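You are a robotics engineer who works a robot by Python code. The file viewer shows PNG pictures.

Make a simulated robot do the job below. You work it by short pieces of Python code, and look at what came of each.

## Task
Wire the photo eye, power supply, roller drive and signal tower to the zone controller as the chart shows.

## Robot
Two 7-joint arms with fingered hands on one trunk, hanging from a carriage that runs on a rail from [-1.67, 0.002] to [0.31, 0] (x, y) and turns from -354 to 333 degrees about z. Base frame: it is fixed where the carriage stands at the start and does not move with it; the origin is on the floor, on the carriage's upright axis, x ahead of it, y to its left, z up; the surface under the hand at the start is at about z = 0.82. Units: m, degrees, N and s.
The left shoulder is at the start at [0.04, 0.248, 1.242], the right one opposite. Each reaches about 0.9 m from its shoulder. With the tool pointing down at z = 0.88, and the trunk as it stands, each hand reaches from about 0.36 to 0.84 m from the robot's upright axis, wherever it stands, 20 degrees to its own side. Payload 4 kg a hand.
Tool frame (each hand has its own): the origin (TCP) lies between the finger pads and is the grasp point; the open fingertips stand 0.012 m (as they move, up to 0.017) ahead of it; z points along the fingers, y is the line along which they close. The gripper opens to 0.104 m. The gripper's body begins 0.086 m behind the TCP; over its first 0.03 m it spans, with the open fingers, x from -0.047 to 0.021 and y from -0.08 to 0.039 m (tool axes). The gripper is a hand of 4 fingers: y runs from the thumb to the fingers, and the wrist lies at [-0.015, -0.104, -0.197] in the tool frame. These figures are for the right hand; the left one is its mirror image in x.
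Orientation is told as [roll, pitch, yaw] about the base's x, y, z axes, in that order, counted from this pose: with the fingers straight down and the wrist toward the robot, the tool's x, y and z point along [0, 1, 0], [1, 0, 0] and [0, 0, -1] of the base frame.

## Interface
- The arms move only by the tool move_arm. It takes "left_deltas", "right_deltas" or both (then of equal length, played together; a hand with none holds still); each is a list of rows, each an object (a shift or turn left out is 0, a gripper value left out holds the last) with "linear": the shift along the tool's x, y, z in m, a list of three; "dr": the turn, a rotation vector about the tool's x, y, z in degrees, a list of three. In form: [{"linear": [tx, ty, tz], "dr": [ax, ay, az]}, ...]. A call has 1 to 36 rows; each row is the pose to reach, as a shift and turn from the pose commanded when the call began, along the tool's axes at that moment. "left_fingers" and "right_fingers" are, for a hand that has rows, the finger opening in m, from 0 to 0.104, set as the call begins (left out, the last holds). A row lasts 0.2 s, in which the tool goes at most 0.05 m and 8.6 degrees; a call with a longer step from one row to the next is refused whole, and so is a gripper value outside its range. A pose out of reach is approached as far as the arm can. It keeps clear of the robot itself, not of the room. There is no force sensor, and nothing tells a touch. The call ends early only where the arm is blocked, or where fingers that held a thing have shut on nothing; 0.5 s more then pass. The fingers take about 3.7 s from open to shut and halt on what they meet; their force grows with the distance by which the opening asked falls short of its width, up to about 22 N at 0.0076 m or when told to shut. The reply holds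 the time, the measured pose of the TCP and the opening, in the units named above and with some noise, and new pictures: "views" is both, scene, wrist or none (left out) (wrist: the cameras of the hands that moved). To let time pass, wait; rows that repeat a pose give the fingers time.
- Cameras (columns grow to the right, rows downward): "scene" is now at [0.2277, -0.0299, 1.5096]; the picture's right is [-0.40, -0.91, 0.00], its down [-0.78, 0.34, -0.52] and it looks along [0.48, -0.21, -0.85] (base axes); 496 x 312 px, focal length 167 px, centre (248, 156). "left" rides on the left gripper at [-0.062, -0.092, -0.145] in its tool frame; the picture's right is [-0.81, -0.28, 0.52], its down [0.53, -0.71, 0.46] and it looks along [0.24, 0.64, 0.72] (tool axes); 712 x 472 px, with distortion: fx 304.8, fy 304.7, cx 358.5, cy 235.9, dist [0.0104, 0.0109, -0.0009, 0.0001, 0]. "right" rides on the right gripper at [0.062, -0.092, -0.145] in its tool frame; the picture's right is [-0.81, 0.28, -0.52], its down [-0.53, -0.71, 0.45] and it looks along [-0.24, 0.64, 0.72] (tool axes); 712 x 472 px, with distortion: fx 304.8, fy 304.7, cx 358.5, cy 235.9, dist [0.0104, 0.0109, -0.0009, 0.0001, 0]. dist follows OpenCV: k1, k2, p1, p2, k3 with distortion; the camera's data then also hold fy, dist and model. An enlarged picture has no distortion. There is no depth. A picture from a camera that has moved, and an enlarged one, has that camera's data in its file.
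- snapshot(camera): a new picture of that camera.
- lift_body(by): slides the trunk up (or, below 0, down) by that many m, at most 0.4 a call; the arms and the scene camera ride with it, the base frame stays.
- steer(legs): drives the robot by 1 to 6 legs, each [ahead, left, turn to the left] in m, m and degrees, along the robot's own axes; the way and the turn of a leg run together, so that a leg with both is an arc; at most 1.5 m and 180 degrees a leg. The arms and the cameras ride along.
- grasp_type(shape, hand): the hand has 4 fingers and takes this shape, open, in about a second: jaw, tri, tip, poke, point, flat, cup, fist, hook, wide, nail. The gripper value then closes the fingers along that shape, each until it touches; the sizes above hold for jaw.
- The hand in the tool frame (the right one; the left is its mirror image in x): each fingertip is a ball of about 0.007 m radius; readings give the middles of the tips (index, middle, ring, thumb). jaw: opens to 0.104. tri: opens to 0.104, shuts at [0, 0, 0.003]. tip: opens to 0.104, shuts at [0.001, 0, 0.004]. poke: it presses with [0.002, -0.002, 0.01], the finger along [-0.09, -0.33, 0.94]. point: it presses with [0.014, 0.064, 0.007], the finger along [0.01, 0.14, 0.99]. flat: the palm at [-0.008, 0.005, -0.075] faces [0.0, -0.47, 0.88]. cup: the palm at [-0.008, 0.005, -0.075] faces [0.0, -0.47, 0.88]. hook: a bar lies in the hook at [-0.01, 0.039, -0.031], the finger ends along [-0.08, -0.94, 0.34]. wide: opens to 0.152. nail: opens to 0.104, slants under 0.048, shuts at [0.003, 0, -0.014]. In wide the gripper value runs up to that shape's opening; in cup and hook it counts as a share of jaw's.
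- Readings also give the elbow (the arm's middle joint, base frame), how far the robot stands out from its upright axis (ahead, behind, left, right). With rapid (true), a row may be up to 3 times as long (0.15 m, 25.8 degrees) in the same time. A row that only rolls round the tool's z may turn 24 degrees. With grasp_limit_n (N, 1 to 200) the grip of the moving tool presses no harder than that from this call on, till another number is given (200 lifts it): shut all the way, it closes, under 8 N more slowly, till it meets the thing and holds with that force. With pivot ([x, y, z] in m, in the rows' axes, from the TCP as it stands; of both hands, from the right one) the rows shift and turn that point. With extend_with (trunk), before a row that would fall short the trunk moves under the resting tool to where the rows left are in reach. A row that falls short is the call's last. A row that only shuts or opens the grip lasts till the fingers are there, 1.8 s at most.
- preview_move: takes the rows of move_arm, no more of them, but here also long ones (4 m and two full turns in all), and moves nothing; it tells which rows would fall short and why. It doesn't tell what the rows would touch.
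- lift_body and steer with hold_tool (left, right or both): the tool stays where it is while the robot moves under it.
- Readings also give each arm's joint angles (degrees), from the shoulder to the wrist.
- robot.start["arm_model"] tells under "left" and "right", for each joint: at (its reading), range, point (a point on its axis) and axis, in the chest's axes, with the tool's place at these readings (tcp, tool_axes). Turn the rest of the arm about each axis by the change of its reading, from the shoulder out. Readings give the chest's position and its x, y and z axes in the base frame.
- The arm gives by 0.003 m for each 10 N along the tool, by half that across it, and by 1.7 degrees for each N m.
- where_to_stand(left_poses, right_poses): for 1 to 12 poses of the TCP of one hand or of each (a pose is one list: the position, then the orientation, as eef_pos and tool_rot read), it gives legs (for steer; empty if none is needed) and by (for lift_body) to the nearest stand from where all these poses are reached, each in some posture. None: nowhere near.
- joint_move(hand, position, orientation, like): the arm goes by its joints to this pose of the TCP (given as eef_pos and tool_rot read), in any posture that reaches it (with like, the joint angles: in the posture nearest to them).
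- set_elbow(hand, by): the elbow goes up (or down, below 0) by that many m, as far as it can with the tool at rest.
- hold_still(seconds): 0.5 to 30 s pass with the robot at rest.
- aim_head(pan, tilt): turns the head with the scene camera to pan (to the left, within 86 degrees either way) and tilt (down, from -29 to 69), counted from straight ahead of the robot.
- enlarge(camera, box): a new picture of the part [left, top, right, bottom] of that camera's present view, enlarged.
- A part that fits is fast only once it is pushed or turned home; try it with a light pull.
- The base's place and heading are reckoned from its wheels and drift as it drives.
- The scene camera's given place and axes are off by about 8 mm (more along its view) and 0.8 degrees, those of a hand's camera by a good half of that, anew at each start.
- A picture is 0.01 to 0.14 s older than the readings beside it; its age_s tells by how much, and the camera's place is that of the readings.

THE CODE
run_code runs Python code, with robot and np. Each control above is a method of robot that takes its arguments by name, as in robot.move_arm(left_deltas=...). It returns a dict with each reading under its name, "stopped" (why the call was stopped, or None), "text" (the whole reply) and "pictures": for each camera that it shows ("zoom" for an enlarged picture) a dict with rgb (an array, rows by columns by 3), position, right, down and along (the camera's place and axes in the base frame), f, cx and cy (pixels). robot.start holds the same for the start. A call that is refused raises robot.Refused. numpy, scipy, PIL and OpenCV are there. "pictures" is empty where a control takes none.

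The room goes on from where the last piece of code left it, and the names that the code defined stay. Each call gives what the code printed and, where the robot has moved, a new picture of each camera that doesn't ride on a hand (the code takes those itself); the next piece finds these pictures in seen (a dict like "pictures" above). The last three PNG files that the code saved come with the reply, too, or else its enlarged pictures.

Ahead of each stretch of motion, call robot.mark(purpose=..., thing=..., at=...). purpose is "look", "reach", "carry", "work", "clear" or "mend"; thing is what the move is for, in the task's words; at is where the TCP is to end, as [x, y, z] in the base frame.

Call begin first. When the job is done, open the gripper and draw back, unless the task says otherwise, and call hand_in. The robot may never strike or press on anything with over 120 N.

Request:
begin()

```text
The code runs in /workdir/runs/start0.
time_s: 0.0
left_eef_pos: [0.5203, 0.0501, 1.1095]
left_tool_rot: [0.1, 0.1, 0.0]
left_finger_gap: 0.1035
left_shape: jaw
left_fingertips: [[-0.0061, 0.0581, 0.003], [0.0114, 0.0581, 0.004], [0.0284, 0.0593, -0.0011], [-0.0004, -0.0587, 0.0015]]
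left_joint angles: [53.5, 13.8, -41.3, 113.3, 23.4, -115.2, 49.0]
left_elbow: [0.3122, 0.3095, 1.0709]
right_eef_pos: [0.4218, -0.3364, 1.1822]
right_tool_rot: [0.1, -0.1, 0.0]
right_finger_gap: 0.1037
right_shape: jaw
right_fingertips: [[0.0057, 0.0577, 0.0029], [-0.0108, 0.0598, 0.0038], [-0.0278, 0.0589, 0.0004], [-0.0007, -0.059, 0.0017]]
right_joint angles: [17.7, 131.5, -6.3, 132.8, 105.4, -43.7, 41.3]
right_elbow: [0.0051, -0.4927, 1.4533]
trunk travel left (down, up): [-0.364, 0.399]
robot x, y, heading: [-0.0007, 0.0024, 0.0]
stands out: [0.597, 0.094, 0.377, 0.576]
chest position: [0.0002, 0.0005, 1.2411]
chest axes: [[1.0, 0.0, 0.0], [0.0, 1.0, 0.0], [0.0, 0.0, 1.0]]
head pan, tilt: [-23.8, 58.4]
at 0 s; pictures: scene
```

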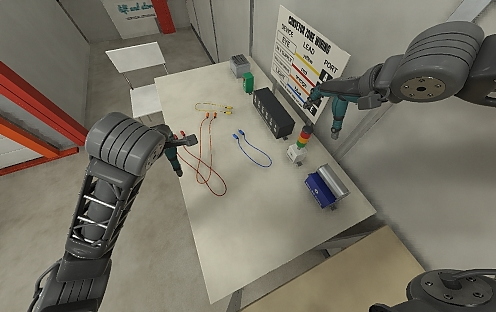

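```python
from PIL import Image
import json
def save(p,name,scale=1):
    im=Image.fromarray(np.asarray(p['rgb']).astype(np.uint8))
    if scale!=1: im=im.resize((int(im.width*scale),int(im.height*scale)),Image.LANCZOS)
    im.save(name)
print(robot.start.keys())
print(robot.start['arm_model'])
s=robot.start['pictures']['scene']
print({k:v for k,v in s.items() if k!='rgb'})
z1=robot.enlarge(camera='scene',box=[255,0,375,130])
print(z1['text'])
print({k:(v if k!='rgb' else v.shape) for k,v in z1['pictures']['zoom'].items()})
save(z1['pictures']['zoom'],'a.png')
z2=robot.enlarge(camera='scene',box=[150,40,380,230])
save(z2['pictures']['zoom'],'b.png')
```

```text
dict_keys(['stopped', 'text', 'time_s', 'left_eef_pos', 'left_tool_rot', 'left_finger_gap', 'left_shape', 'left_fingertips', 'left_joint angles', 'left_elbow', 'right_eef_pos', 'right_tool_rot', 'right_finger_gap', 'right_shape', 'right_fingertips', 'right_joint angles', 'right_elbow', 'trunk travel left (down, up)', 'robot x, y, heading', 'stands out', 'chest position', 'chest axes', 'head pan, tilt', 'pictures', 'arm_model'])
{'left': {'at': [53.5, 13.81, -41.27, 113.27, 23.4, -115.17, 48.96], 'range': [[-66.0, 170.0], [-23.0, 147.0], [-147.0, 147.0], [2.0, 144.0], [-164.0, 164.0], [-115.0, 115.0], [-172.0, 172.0]], 'point': [[0.04, 0.1765, 0.0], [0.04, 0.2483, 0.0], [0.116, 0.2715, -0.0562], [0.3109, 0.3061, -0.1717], [0.3645, 0.2282, -0.1034], [0.4168, 0.065, 0.0632], [0.4499, 0.065, 0.0193]], 'axis': [[0.0, -1.0, 0.0], [0.5948, 0.0, 0.8039], [-0.7806, -0.2388, 0.5776], [-0.2481, -0.7298, -0.637], [-0.2186, 0.6828, -0.6972], [-0.6025, -0.6564, -0.4539], [-0.6017, 0.0, 0.7987]], 'slides': [False, False, False, False, False, False, False], 'tcp': [0.5212, 0.05, -0.134], 'tool_axes': [[0.0001, 1.0, 0.0001], [1.0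, -0.0001, -0.0001], [-0.0001, 0.0001, -1.0]]}, 'right': {'at': [17.74, 131.47, -6.26, 132.85, 105.4, -43.73, 41.27], 'range': [[-66.0, 170.0], [-23.0, 147.0], [-147.0, 147.0], [2.0, 144.0], [-164.0, 164.0], [-115.0, 115.0], [-172.0, 172.0]], 'point': [[0.04, -0.1765, 0.0], [0.04, -0.2483, 0.0], [0.0204, -0.3212, 0.0614], [0.0044, -0.4936, 0.2116], [0.1158, -0.4607, 0.2009], [0.3188, -0.3515, 0.1378], [0.3519, -0.3515, 0.0938]], 'axis': [[0.0, -1.0, 0.0], [-0.9525, 0.0, -0.3046], [-0.2017, -0.7493, 0.6308], [-0.1231, 0.6583, 0.7426], [0.8496, 0.4566, -0.2639], [0.5271, -0.7517, 0.3963], [0.6018, 0.001, -0.7986]], 'slides': [False, False, False, False, False, False, False], 'tcp': [0.4233, -0.3363, -0.0595], 'tool_axes': [[-0.0005, 1.0, 0.0009], [1.0, 0.0005, 0.0], [0.0, 0.0009, -1.0]]}}
{'position': array([ 0.2277, -0.0299,  1.5096]), 'right': array([-0.4042, -0.9147,  0.    ]), 'down': array([-0.7787,  0.3441, -0.5246]), 'along': array([ 0.4798, -0.212 , -0.8514]), 'f': 167.1, 'cx': 248.0, 'cy': 156.0, 'age_s': 0.099}
2.40 times; it has an f, cx and cy of its own
{'position': array([ 0.2277, -0.0299,  1.5096]), 'right': array([-0.4042, -0.9147,  0.    ]), 'down': array([-0.7787,  0.3441, -0.5246]), 'along': array([ 0.4798, -0.212 , -0.8514]), 'f': 401.0, 'cx': 87.2, 'cy': 374.4, 'age_s': 0.099, 'rgb': (312, 496, 3)}
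at 0 s; pictures: a.png, b.png
```

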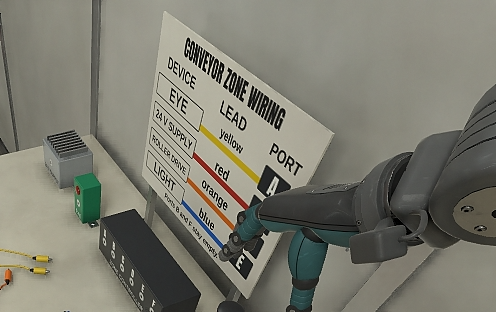

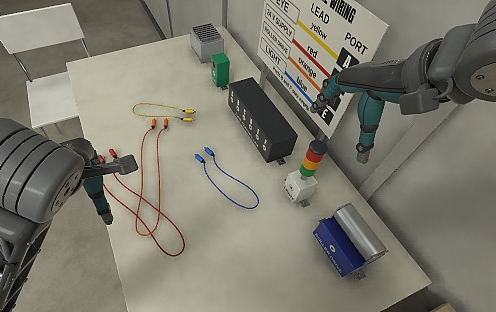

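```python
L0=robot.snapshot(camera='left'); R0=robot.snapshot(camera='right')
print(L0['text'])
print({k:(v if k!='rgb' else v.shape) for k,v in L0['pictures']['left'].items()})
save(L0['pictures']['left'],'a.png');save(R0['pictures']['right'],'b.png')
```

```text
taken
{'position': array([ 0.4297, -0.0128,  1.2529]), 'right': array([-0.2756, -0.8108, -0.5165]), 'down': array([-0.7132,  0.5326, -0.4556]), 'along': array([ 0.6444,  0.2428, -0.7251]), 'f': 304.8, 'cx': 358.5, 'cy': 235.9, 'fy': 304.7, 'dist': array([ 0.0104,  0.0109, -0.0009,  0.0001,  0.    ]), 'model': 'radial', 'age_s': 0.085, 'rgb': (472, 712, 3)}
at 0 s; pictures: a.png, b.png
```

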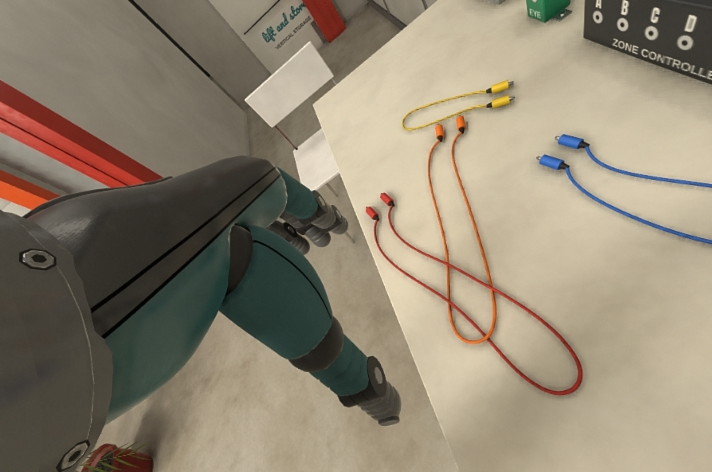

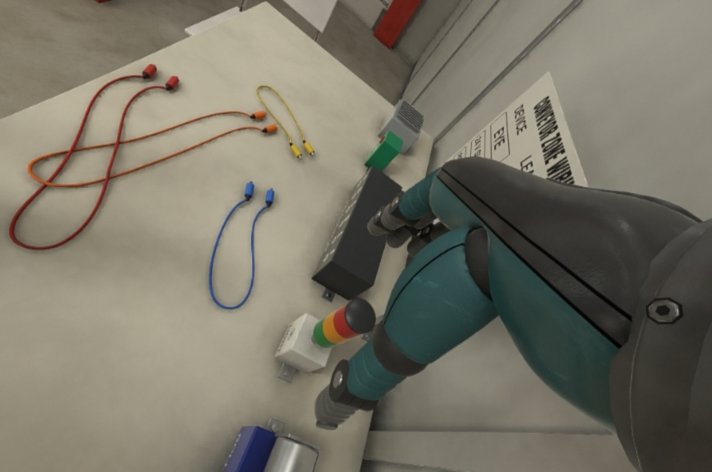

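```python
def zoom(cam,box,name=None,scale=1):
    z=robot.enlarge(camera=cam,box=box)['pictures']['zoom']
    if name: save(z,name,scale)
    return z
za=zoom('scene',[270,40,352,125],'a.png',2)
zb=zoom('scene',[240,85,322,137],'b.png',2)
zc=zoom('scene',[270,120,380,220],'c.png',2)
```

```text
at 0 s; pictures: a.png, b.png, c.png
```

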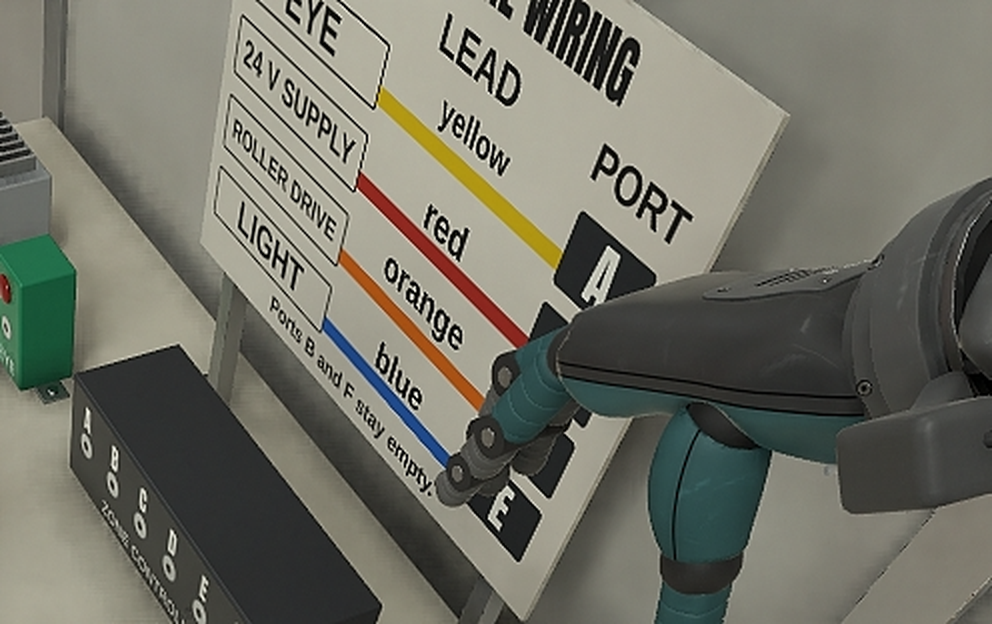

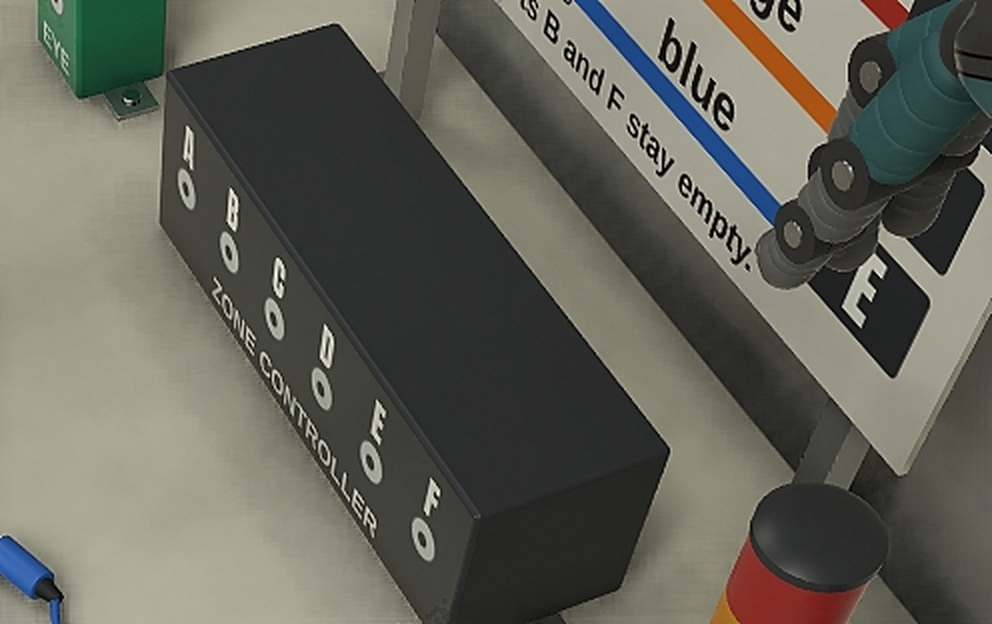

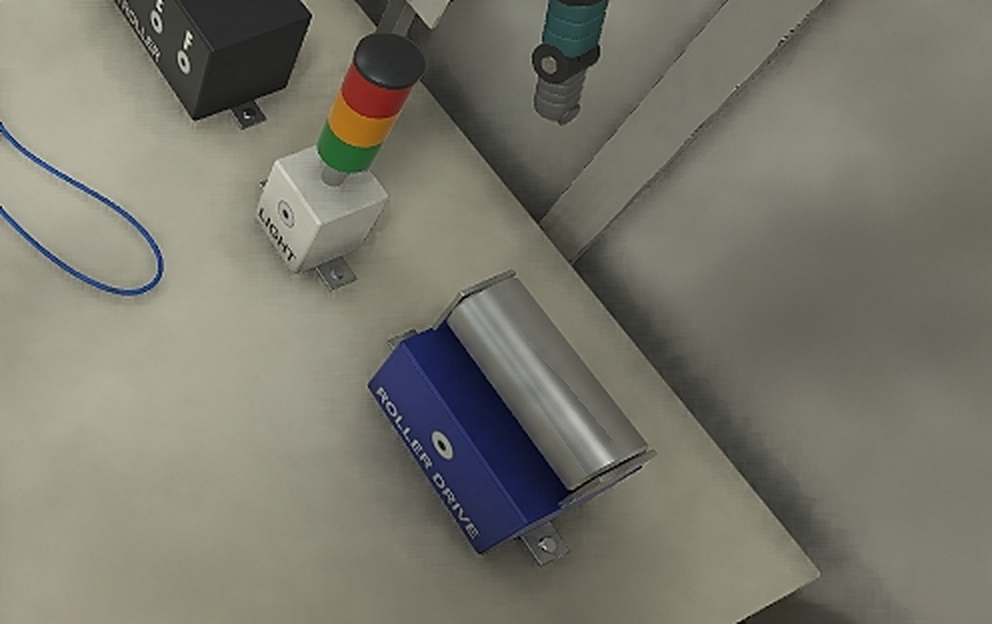

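```python
zd=zoom('left',[510,0,712,100],'a.png',1.5)
ze=zoom('left',[410,60,610,190],'b.png',1.5)
zf=zoom('left',[340,170,440,240],'c.png',1.5)
```

```text
at 0 s; pictures: a.png, b.png, c.png
```

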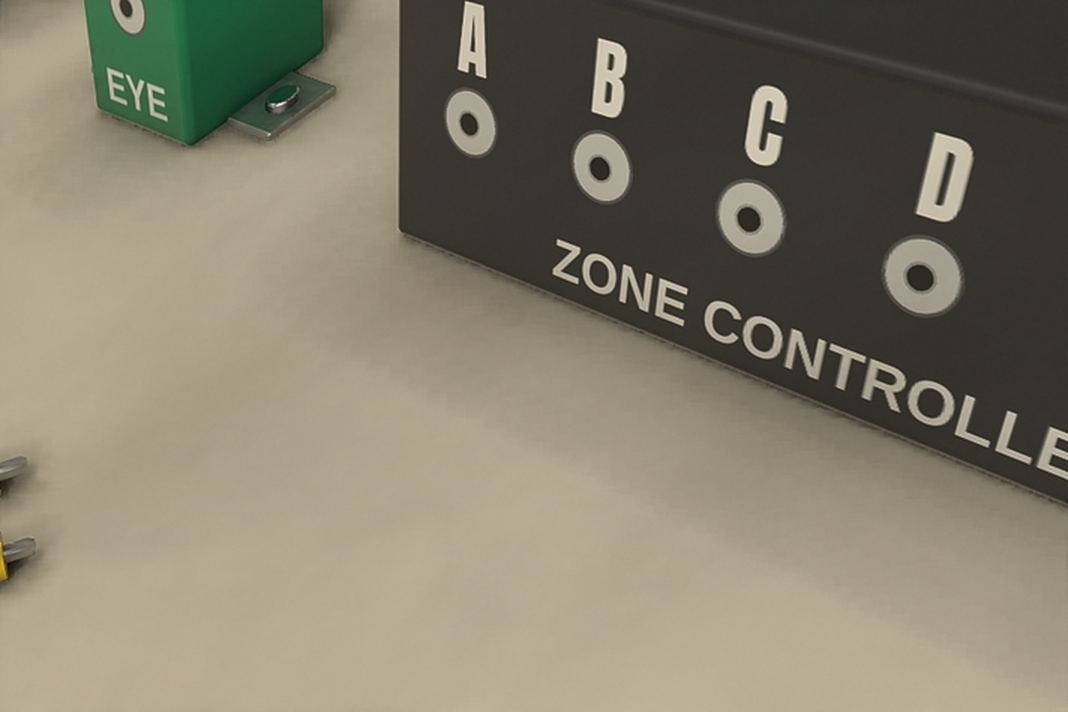

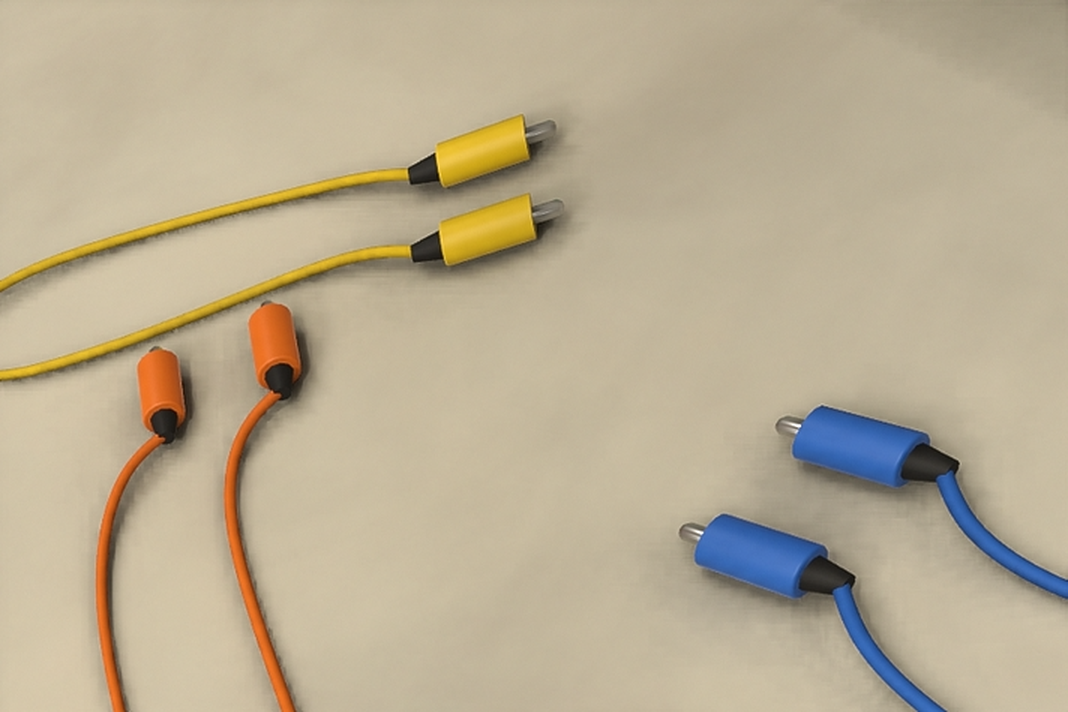

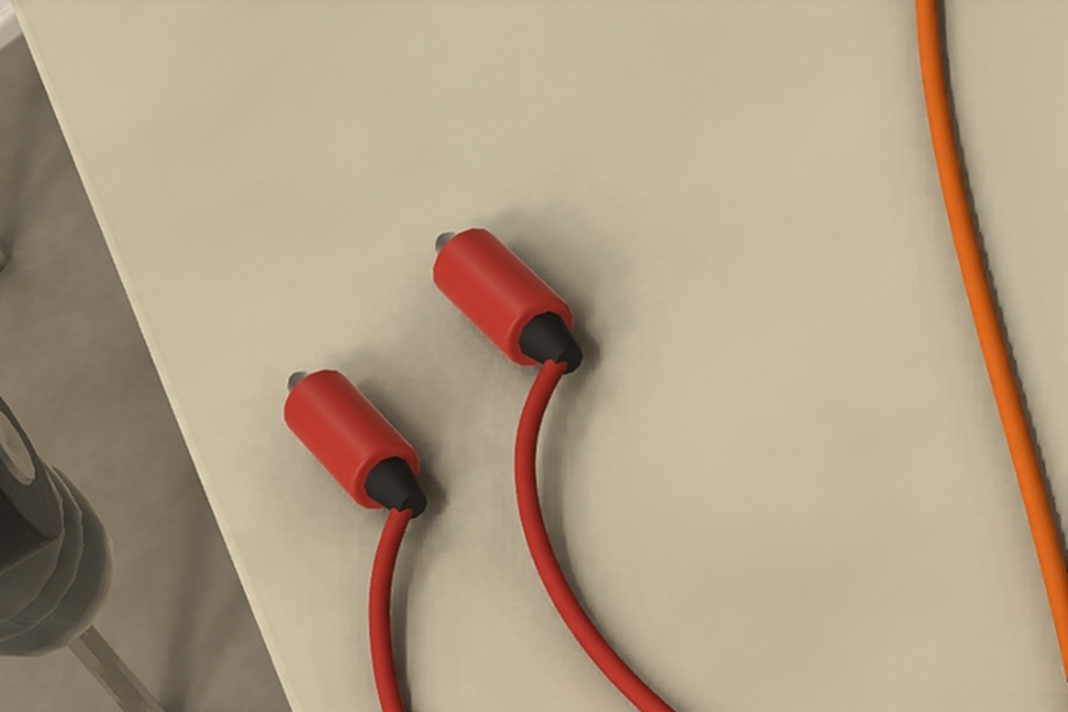

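```python
import cv2
from scipy.spatial.transform import Rotation as Rot
from scipy.optimize import least_squares
np.set_printoptions(precision=4,suppress=True,linewidth=160)
def camR(p):
    M=np.array([p['right'],p['down'],p['along']],float).T
    U,_,Vt=np.linalg.svd(M); return U@Vt
def ray(p,u,v):
    fx=p['f'];fy=p.get('fy',fx)
    if 'dist' in p and p['dist'] is not None:
        K=np.array([[fx,0,p['cx']],[0,fy,p['cy']],[0,0,1.]])
        q=cv2.undistortPoints(np.array([[[u,v]]],float),K,np.array(p['dist'],float))[0,0]
    else: q=[(u-p['cx'])/fx,(v-p['cy'])/fy]
    d=camR(p)@np.array([q[0],q[1],1.]); return np.array(p['position'],float),d/np.linalg.norm(d)
def proj(p,X):
    X=np.atleast_2d(X); c=(X-np.array(p['position']))@camR(p)
    x=c[:,0]/c[:,2];y=c[:,1]/c[:,2]
    if 'dist' in p and p['dist'] is not None:
        k1,k2,p1,p2,k3=p['dist'];r2=x*x+y*y;g=1+k1*r2+k2*r2*r2
        x,y=x*g+2*p1*x*y+p2*(r2+2*x*x),y*g+p1*(r2+2*y*y)+2*p2*x*y
    o=np.stack([x*p['f']+p['cx'],y*p.get('fy',p['f'])+p['cy']],1)
    o[c[:,2]<=0]=-1e4
    return o
def onz(p,u,v,z):
    o,d=ray(p,u,v);return o+d*(z-o[2])/d[2]
def tri(obs):
    A=np.zeros((3,3));b=np.zeros(3);rs=[]
    for p,u,v in obs:
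        o,d=ray(p,u,v);M=np.eye(3)-np.outer(d,d);A+=M;b+=M@o;rs.append((o,M))
    X=np.linalg.solve(A,b)
    return X,[round(float(np.linalg.norm(M@(X-o))),4) for o,M in rs]
def ortho(p,z,x0,x1,y0,y1,res=0.001):
    xs=np.arange(x1,x0,-res);ys=np.arange(y1,y0,-res)
    Xg,Yg=np.meshgrid(xs,ys,indexing='ij')
    uv=proj(p,np.stack([Xg.ravel(),Yg.ravel(),np.full(Xg.size,z)],1)).astype(np.float32)
    im=cv2.remap(np.asarray(p['rgb']).astype(np.uint8),uv[:,0].reshape(Xg.shape),uv[:,1].reshape(Xg.shape),cv2.INTER_CUBIC)
    st=0.1 if (x1-x0)>0.3 else 0.02
    for x in np.arange(np.ceil(x0/st)*st,x1,st):
        r=int(round((x1-x)/res));cv2.line(im,(0,r),(im.shape[1],r),(0,255,255),1);cv2.putText(im,'x%.2f'%x,(2,r-2),0,0.4,(255,255,255),1)
    for y in np.arange(np.ceil(y0/st)*st,y1,st):
        c=int(round((y1-y)/res));cv2.line(im,(c,0),(c,im.shape[0]),(0,255,255),1);cv2.putText(im,'y%.2f'%y,(c+2,12),0,0.4,(255,255,255),1)
    return im
S0=z2['pictures']['zoom'];PL0=L0['pictures']['left'];PR0=R0['pictures']['right']
Image.fromarray(ortho(S0,0.82,0.0,1.4,-0.7,0.5,0.0014)).save('a.png')
Image.fromarray(ortho(PR0,0.82,0.0,1.4,-0.7,0.5,0.0014)).save('b.png')
zg=zoom('scene',[205,48,287,100],'c.png',2)
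```

```text
at 0 s; pictures: a.png, b.png, c.png
```

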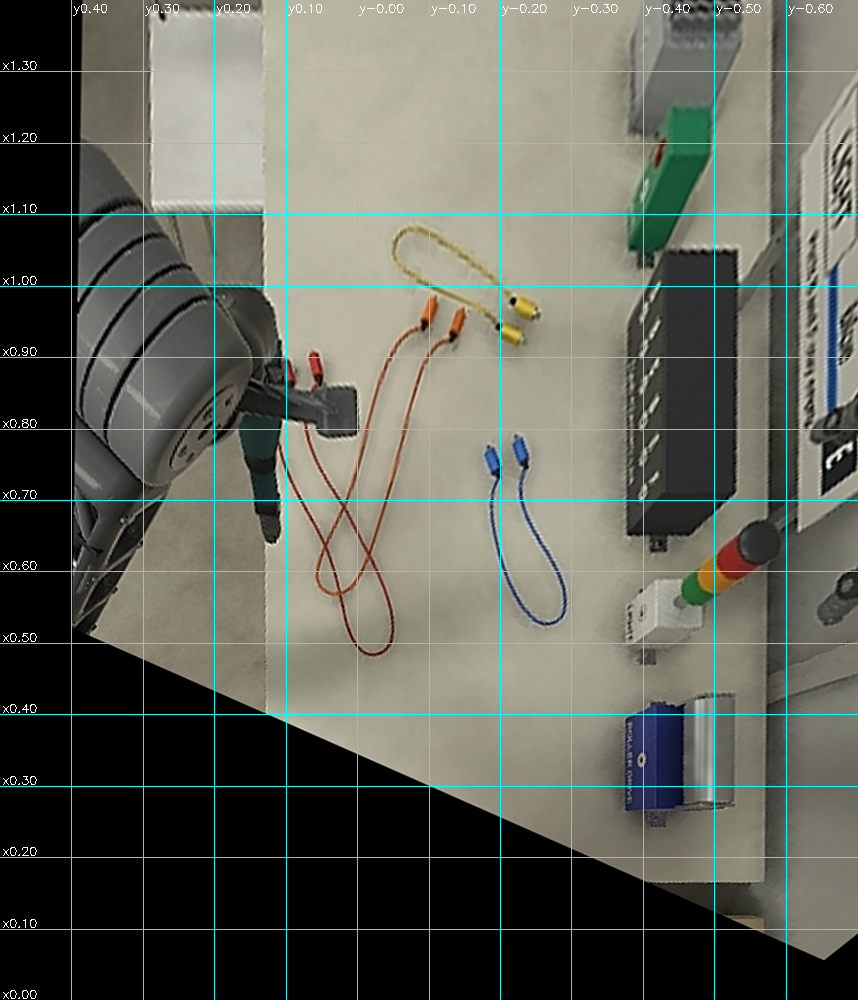

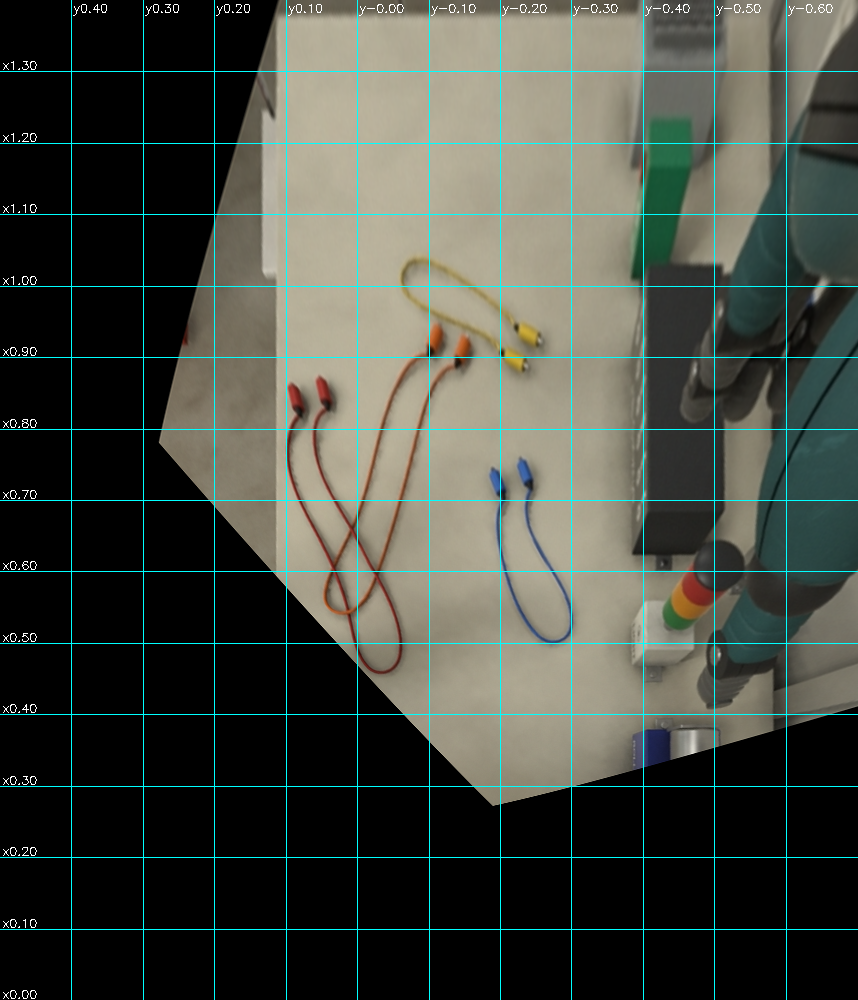

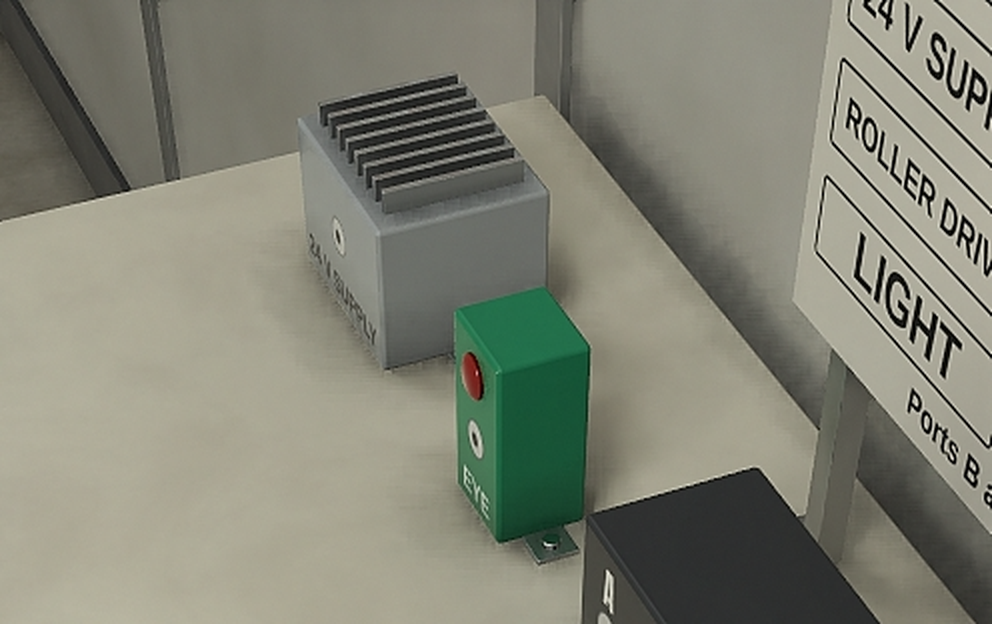

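```python
zh=zoom('left',[400,235,560,355],'a.png',1.3)
zi=zoom('scene',[295,55,420,145],'b.png',2)
zj=zoom('left',[230,150,450,440],'c.png',1.5)
AM=robot.start['arm_model']
R0m=np.array([[0,1,0],[1,0,0],[0,0,-1.]]).T
def rpy2R(r): return Rot.from_euler('xyz',r,degrees=True).as_matrix()@R0m
def R2rpy(R): return Rot.from_matrix(R@R0m.T).as_euler('xyz',degrees=True)
def rod(a,t):
    K=np.array([[0,-a[2],a[1]],[a[2],0,-a[0]],[-a[1],a[0],0]]);return np.eye(3)+np.sin(t)*K+(1-np.cos(t))*K@K
AMn={h:dict(at=np.array(AM[h]['at']),rng=np.array(AM[h]['range']),pt=np.array(AM[h]['point']),ax=np.array([np.array(a)/np.linalg.norm(a) for a in AM[h]['axis']]),tcp=np.array(AM[h]['tcp']),R=np.array(AM[h]['tool_axes']).T) for h in AM}
def fk(h,q):
    m=AMn[h];R=np.eye(3);t=np.zeros(3);P=[];A=[]
    for i in range(7):
        P.append(R@m['pt'][i]+t);A.append(R@m['ax'][i])
        Ri=rod(m['ax'][i],np.radians(q[i]-m['at'][i]));ti=m['pt'][i]-Ri@m['pt'][i]
        t=R@ti+t;R=R@Ri
    return R@m['tcp']+t,R@m['R'],np.array(P),np.array(A)
for h in ('left','right'):
    p,R,P,A=fk(h,np.zeros(7));print(h,p,R,P,A,sep='\n')
for poses in ([[1.22,-0.365,0.87,0,0,0]],[[1.22,-0.365,0.87,0,-30,0]],[[0.33,-0.365,0.87,0,0,0]],[[0.73,-0.2,0.835,0,0,100]],[[1.22,-0.365,0.87,0,-30,0],[0.33,-0.365,0.87,0,0,0],[0.73,-0.2,0.835,0,0,100],[0.85,0.08,0.835,0,0,105],[0.92,-0.12,0.835,0,0,80],[0.92,-0.23,0.835,0,0,-30],[0.79,-0.365,0.87,0,0,0]]):
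    print(robot.where_to_stand(left_poses=poses)['text'])
```

```text
left
[ 0.0047  0.2334 -0.8963]
[[-0.      0.7987 -0.6018]
 [ 1.      0.0001  0.0001]
 [ 0.0002 -0.6018 -0.7987]]
[[ 0.04    0.1765  0.    ]
 [ 0.04    0.2483  0.    ]
 [ 0.04    0.2483 -0.0973]
 [ 0.0707  0.2483 -0.3244]
 [ 0.04    0.2483 -0.437 ]
 [ 0.0399  0.2483 -0.676 ]
 [ 0.0399  0.2484 -0.731 ]]
[[ 0.     -1.      0.    ]
 [ 1.      0.      0.    ]
 [-0.     -0.0001  1.    ]
 [-0.0001 -1.     -0.0001]
 [-0.0001 -0.0001  1.    ]
 [-0.     -1.     -0.0002]
 [-0.     -0.0002  1.    ]]
right
[ 0.0044 -0.2332 -0.8964]
[[-0.      0.7984 -0.6021]
 [ 1.      0.     -0.    ]
 [ 0.     -0.6021 -0.7984]]
[[ 0.04   -0.1765  0.    ]
 [ 0.04   -0.2483  0.    ]
 [ 0.04   -0.2483 -0.0973]
 [ 0.0707 -0.2483 -0.3245]
 [ 0.0398 -0.2483 -0.4369]
 [ 0.0398 -0.2483 -0.6759]
 [ 0.0397 -0.2483 -0.731 ]]
[[ 0.     -1.      0.    ]
 [-1.      0.      0.0001]
 [-0.0001 -0.     -1.    ]
 [-0.0001 -1.      0.    ]
 [-0.0002 -0.0001 -1.    ]
 [ 0.     -1.      0.    ]
 [-0.0003 -0.     -1.    ]]
legs: [[0.3071, -0.0004, 0.0], [0.0, 0.0, -90.0]]
by: -0.1
legs: [[0.3071, -0.0004, 0.0], [0.0, 0.0, -90.0]]
by: -0.2
legs: [[0.0, 0.0, -30.0]]
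by: -0.1
legs: [[0.15, -0.0002, 0.0], [0.0, 0.0, -60.0]]
by: -0.1
legs: [[0.3071, -0.0004, 0.0], [0.0, 0.0, -90.0]]
by: -0.2
at 0 s; pictures: scene, a.png, b.png, c.png
```

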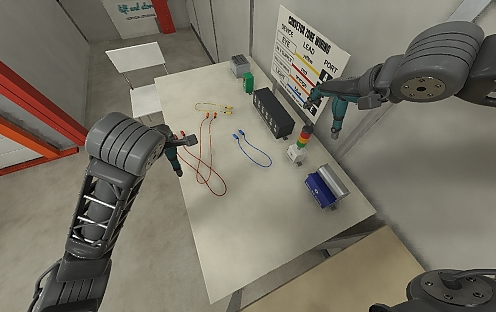

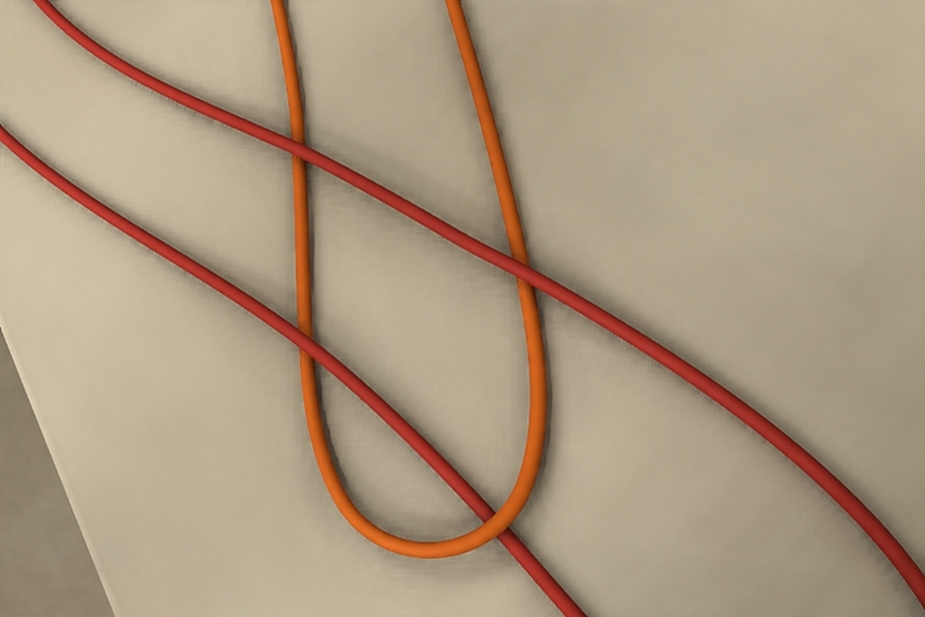

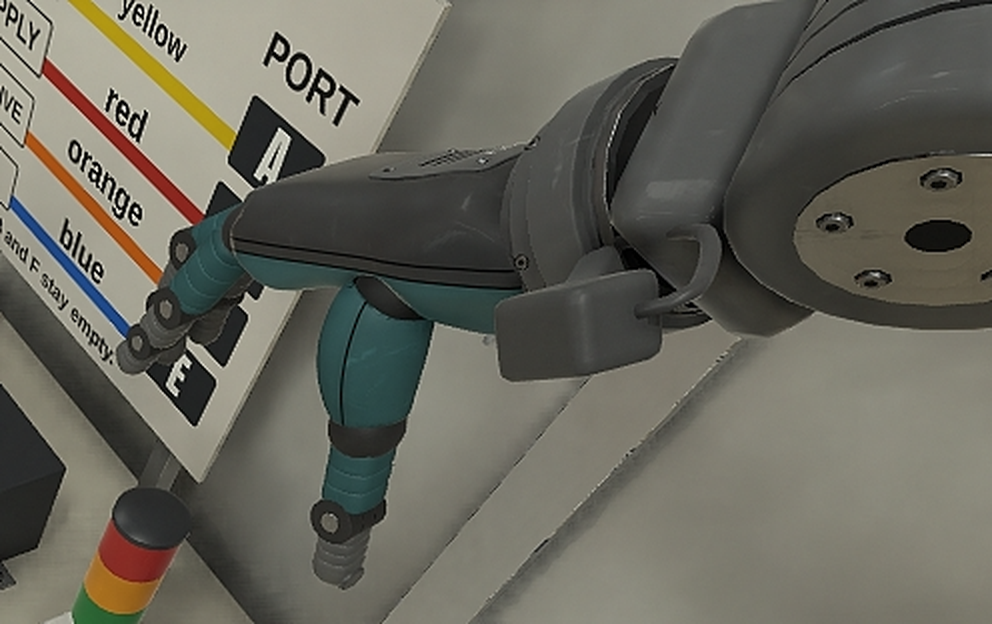

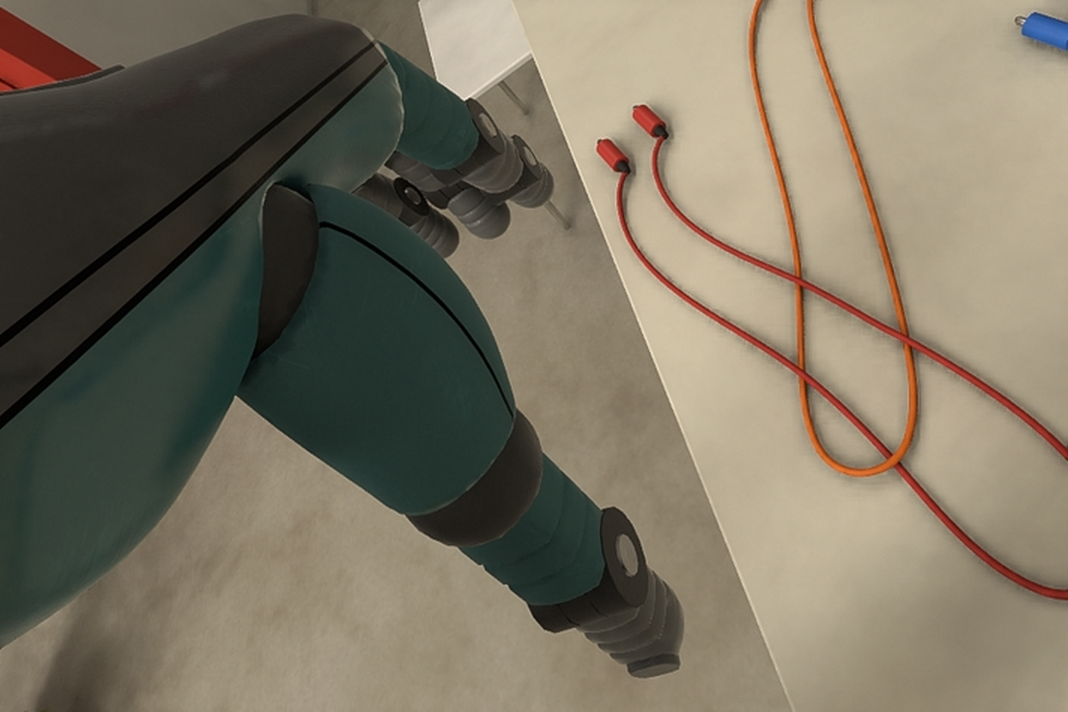

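```python
def zoom_at(cam,X,w,pic,name=None,scale=1):
    u,v=proj(pic,np.array(X,float))[0];H,W=pic['rgb'].shape[:2];h=w*H/W
    l=min(max(u-w/2,0),W-w);t=min(max(v-h/2,0),H-h)
    return zoom(cam,[int(round(l)),int(round(t)),int(round(l+w)),int(round(t+h))],name,scale)
zy=zoom('left',[440,55,558,133],'a.png',1.5)
zbl=zoom('left',[505,112,623,190],'b.png',1.5)
zyr=zoom('right',[225,95,343,173],'c.png',1.5)
print({k:v for k,v in zy.items() if k!='rgb'})
```

```text
{'position': array([ 0.4297, -0.0128,  1.2529]), 'right': array([-0.2756, -0.8108, -0.5165]), 'down': array([-0.7132,  0.5326, -0.4556]), 'along': array([ 0.6444,  0.2428, -0.7251]), 'f': 1859.4, 'cx': -493.8, 'cy': 1095.5, 'age_s': 0.085}
at 0 s; pictures: a.png, b.png, c.png
```

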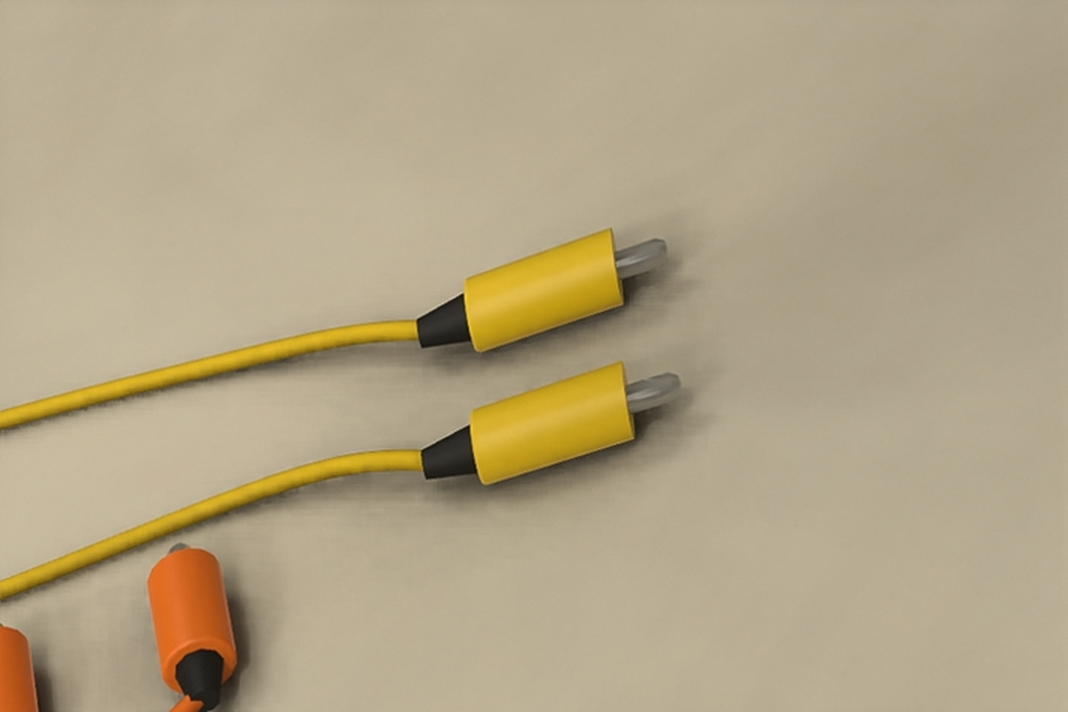

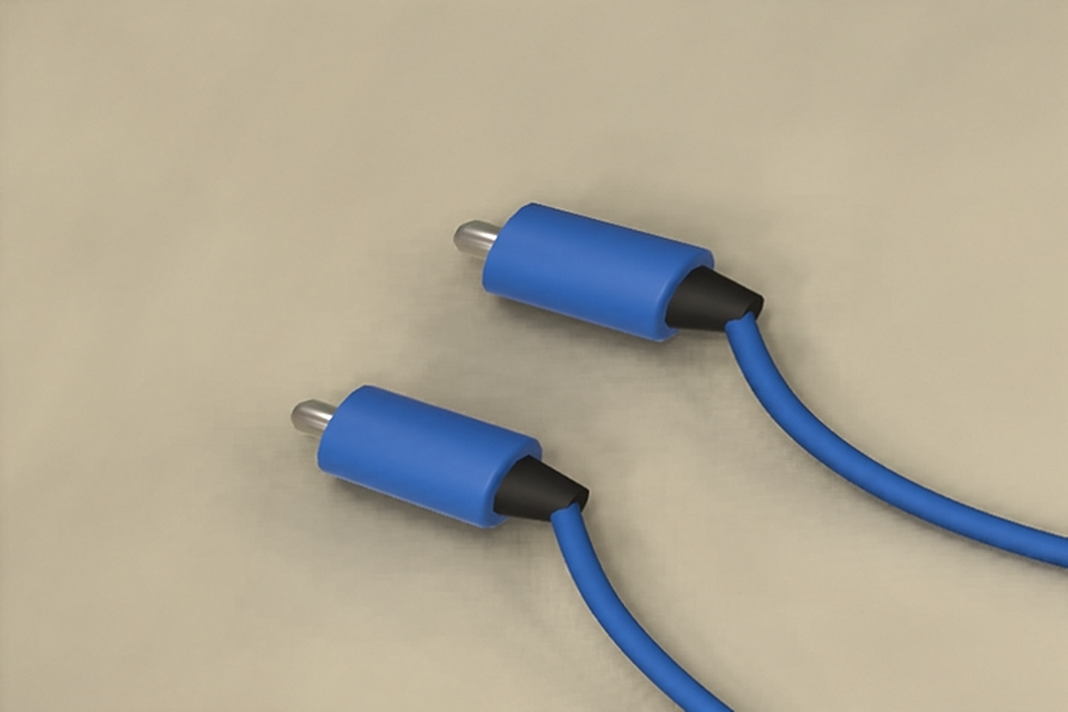

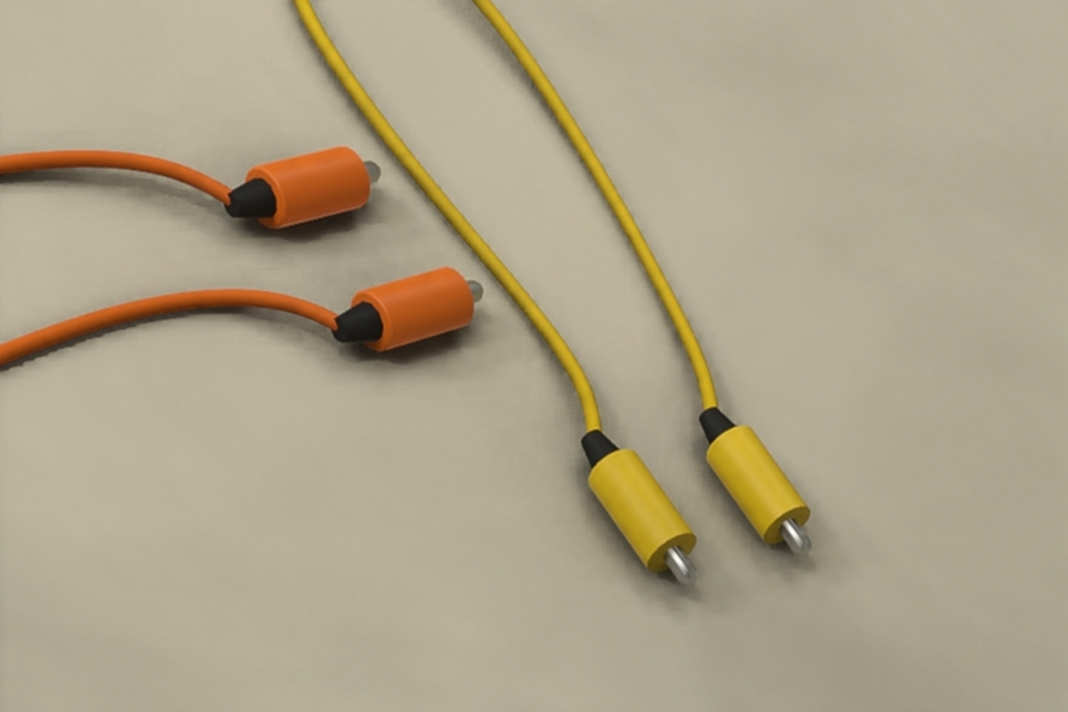

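```python
from scipy.spatial import ConvexHull
HUE={'yellow':(20,32),'orange':(6,16),'red':(174,5),'blue':(100,120)}
def cmask(p,col,smin=125):
    hsv=cv2.cvtColor(cv2.GaussianBlur(np.asarray(p['rgb']).astype(np.uint8),(3,3),0.7),cv2.COLOR_RGB2HSV)
    a,b=HUE[col];H=hsv[...,0]
    m=((H>=a)&(H<=b)) if a<b else ((H>=a)|(H<=b))
    return (m&(hsv[...,1]>smin)&(hsv[...,2]>55)).astype(np.uint8)
def blobs(p,col,rpx):
    m=cmask(p,col,90 if col=='blue' else 135)
    k=int(rpx*0.8)|1
    mo=cv2.morphologyEx(m,cv2.MORPH_OPEN,cv2.getStructuringElement(cv2.MORPH_ELLIPSE,(k,k)))
    n,lab=cv2.connectedComponents(mo);out=[]
    for i in range(1,n):
        d=cv2.dilate((lab==i).astype(np.uint8),cv2.getStructuringElement(cv2.MORPH_ELLIPSE,(k//2|1,k//2|1)))&m
        cs,_=cv2.findContours(d,cv2.RETR_EXTERNAL,cv2.CHAIN_APPROX_NONE);c=max(cs,key=len)[:,0,:].astype(float)
        out.append(c+0.5)
    return out
def axis_of(h,e): h,e=np.radians([h,e]);return np.array([np.cos(h)*np.cos(e),np.sin(h)*np.cos(e),np.sin(e)])
def circ(c,a,r,n=48):
    u=np.cross(a,[0.013,0.021,1.]);u/=np.linalg.norm(u);v=np.cross(a,u);t=np.linspace(0,2*np.pi,n,endpoint=False)
    return c+r*(np.outer(np.cos(t),u)+np.outer(np.sin(t),v))
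def cylpts(c,a,r,L): return np.vstack([circ(c+a*L/2,a,r),circ(c-a*(L/2-0.001),a,r),circ(c-a*L/2,a,r-0.001)])
def hulld(uv,pts):
    eq=ConvexHull(uv).equations;return (pts@eq[:,:2].T+eq[:,2]).max(1)+0.5
def onhull(c,tol=1.5):
    eq=ConvexHull(c).equations;return c[(c@eq[:,:2].T+eq[:,2]).max(1)>-tol]
for nm,p,col,h0 in (('L',zy,'yellow',-120),('L',zbl,'blue',10),('R',zyr,'yellow',-120),('R',zyr,'orange',-10),('L',ze,'orange',-10),('L',zf,'red',10)):
    for c in blobs(p,col,0.008*p['f']/0.65):
        c=onhull(c);X=onz(p,*c.mean(0),0.828)
        f=lambda x:hulld(proj(p,cylpts(np.array([x[0],x[1],0.828]),axis_of(x[2]*1000,0),x[3],x[4])),c)
        r=least_squares(f,[X[0],X[1],h0/1000,0.008,0.028],loss='soft_l1',x_scale=0.001)
        print(nm,col,r.x*[1,1,1000,1,1],np.sqrt(np.mean(r.fun**2)).round(2))
print('pin tip/front/cone end',onz(zy,667/1.5,250/1.5,0.828),onz(zy,617/1.5,267/1.5,0.828),onz(zy,467/1.5,316/1.5,0.828),onz(zy,418/1.5,333/1.5,0.828))
print(tri([(zy,667/1.5,250/1.5),(zyr,806/1.5,550/1.5)]),tri([(zy,681/1.5,384/1.5),(zyr,690/1.5,578/1.5)]))
for n,(a,b) in zip('ABCD',(((469,123),(187,189)),((600,168),(230,252)),((749,219),(275,319)),((920,278),(322,389)))):
    print(n,tri([(zd,a[0]/1.5,a[1]/1.5),(zb,b[0]/2,b[1]/2)]))
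print('corner',tri([(zd,401/1.5,231/1.5),(zb,160/2,222/2)]))
print('eye',tri([(zd,127/1.5,8/1.5),(zg,475/2,439/2)]))
```

```text
L yellow [   0.924    -0.2349 -119.1925    0.0075    0.0281] 0.46
L yellow [   0.8895   -0.2155 -119.1425    0.0075    0.0282] 0.46
L blue [ 0.7335 -0.2288 19.5263  0.0072  0.0272] 0.6
L blue [ 0.7872 -0.532  10.1078  0.2761  0.0244] 4.07
L blue [ 0.72   -0.1909 19.7774  0.0073  0.0272] 0.57
L blue [  0.6745  -0.223  -11.0509   0.0329   0.0253] 2.8
R yellow [   0.9221   -0.2418 -119.1908    0.0073    0.0273] 0.4
R yellow [   0.8876   -0.2223 -119.0355    0.0074    0.0271] 0.42
R orange [  0.9156  -0.1127 -21.5119   0.0076   0.0247] 0.63
R orange [  0.9008  -0.1506 -21.4635   0.0076   0.0247] 0.55
L orange [  0.9044  -0.1436 -20.4578   0.0076   0.0227] 0.79
L orange [  0.9195  -0.1057 -20.1402   0.0076   0.0231] 0.76
L red [ 0.8483  0.0489 13.0916  0.0072  0.0233] 0.72
L red [ 0.8394  0.0873 13.2948  0.0072  0.0232] 0.67
pin tip/front/cone end [ 0.9126 -0.2552  0.828 ] [ 0.9171 -0.2472  0.828 ] [ 0.9316 -0.2228  0.828 ] [ 0.9362 -0.2144  0.828 ]
(array([ 0.926 , -0.262 ,  0.8158]), [0.0003, 0.0003]) (array([ 0.8898, -0.2418,  0.8165]), [0.0004, 0.0004])
A (array([ 0.8828, -0.3686,  0.8778]), [0.011, 0.011])
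B (array([ 0.8333, -0.3655,  0.8819]), [0.0108, 0.0108])
C (array([ 0.7845, -0.3622,  0.886 ]), [0.0103, 0.0103])
D (array([ 0.737 , -0.3594,  0.8895]), [0.0098, 0.0098])
corner (array([ 0.9063, -0.367 ,  0.8393]), [0.0119, 0.0119])
eye (array([ 1.0575, -0.3801,  0.8622]), [0.0123, 0.0123])
at 0 s; pictures: none, as the robot has not moved
```

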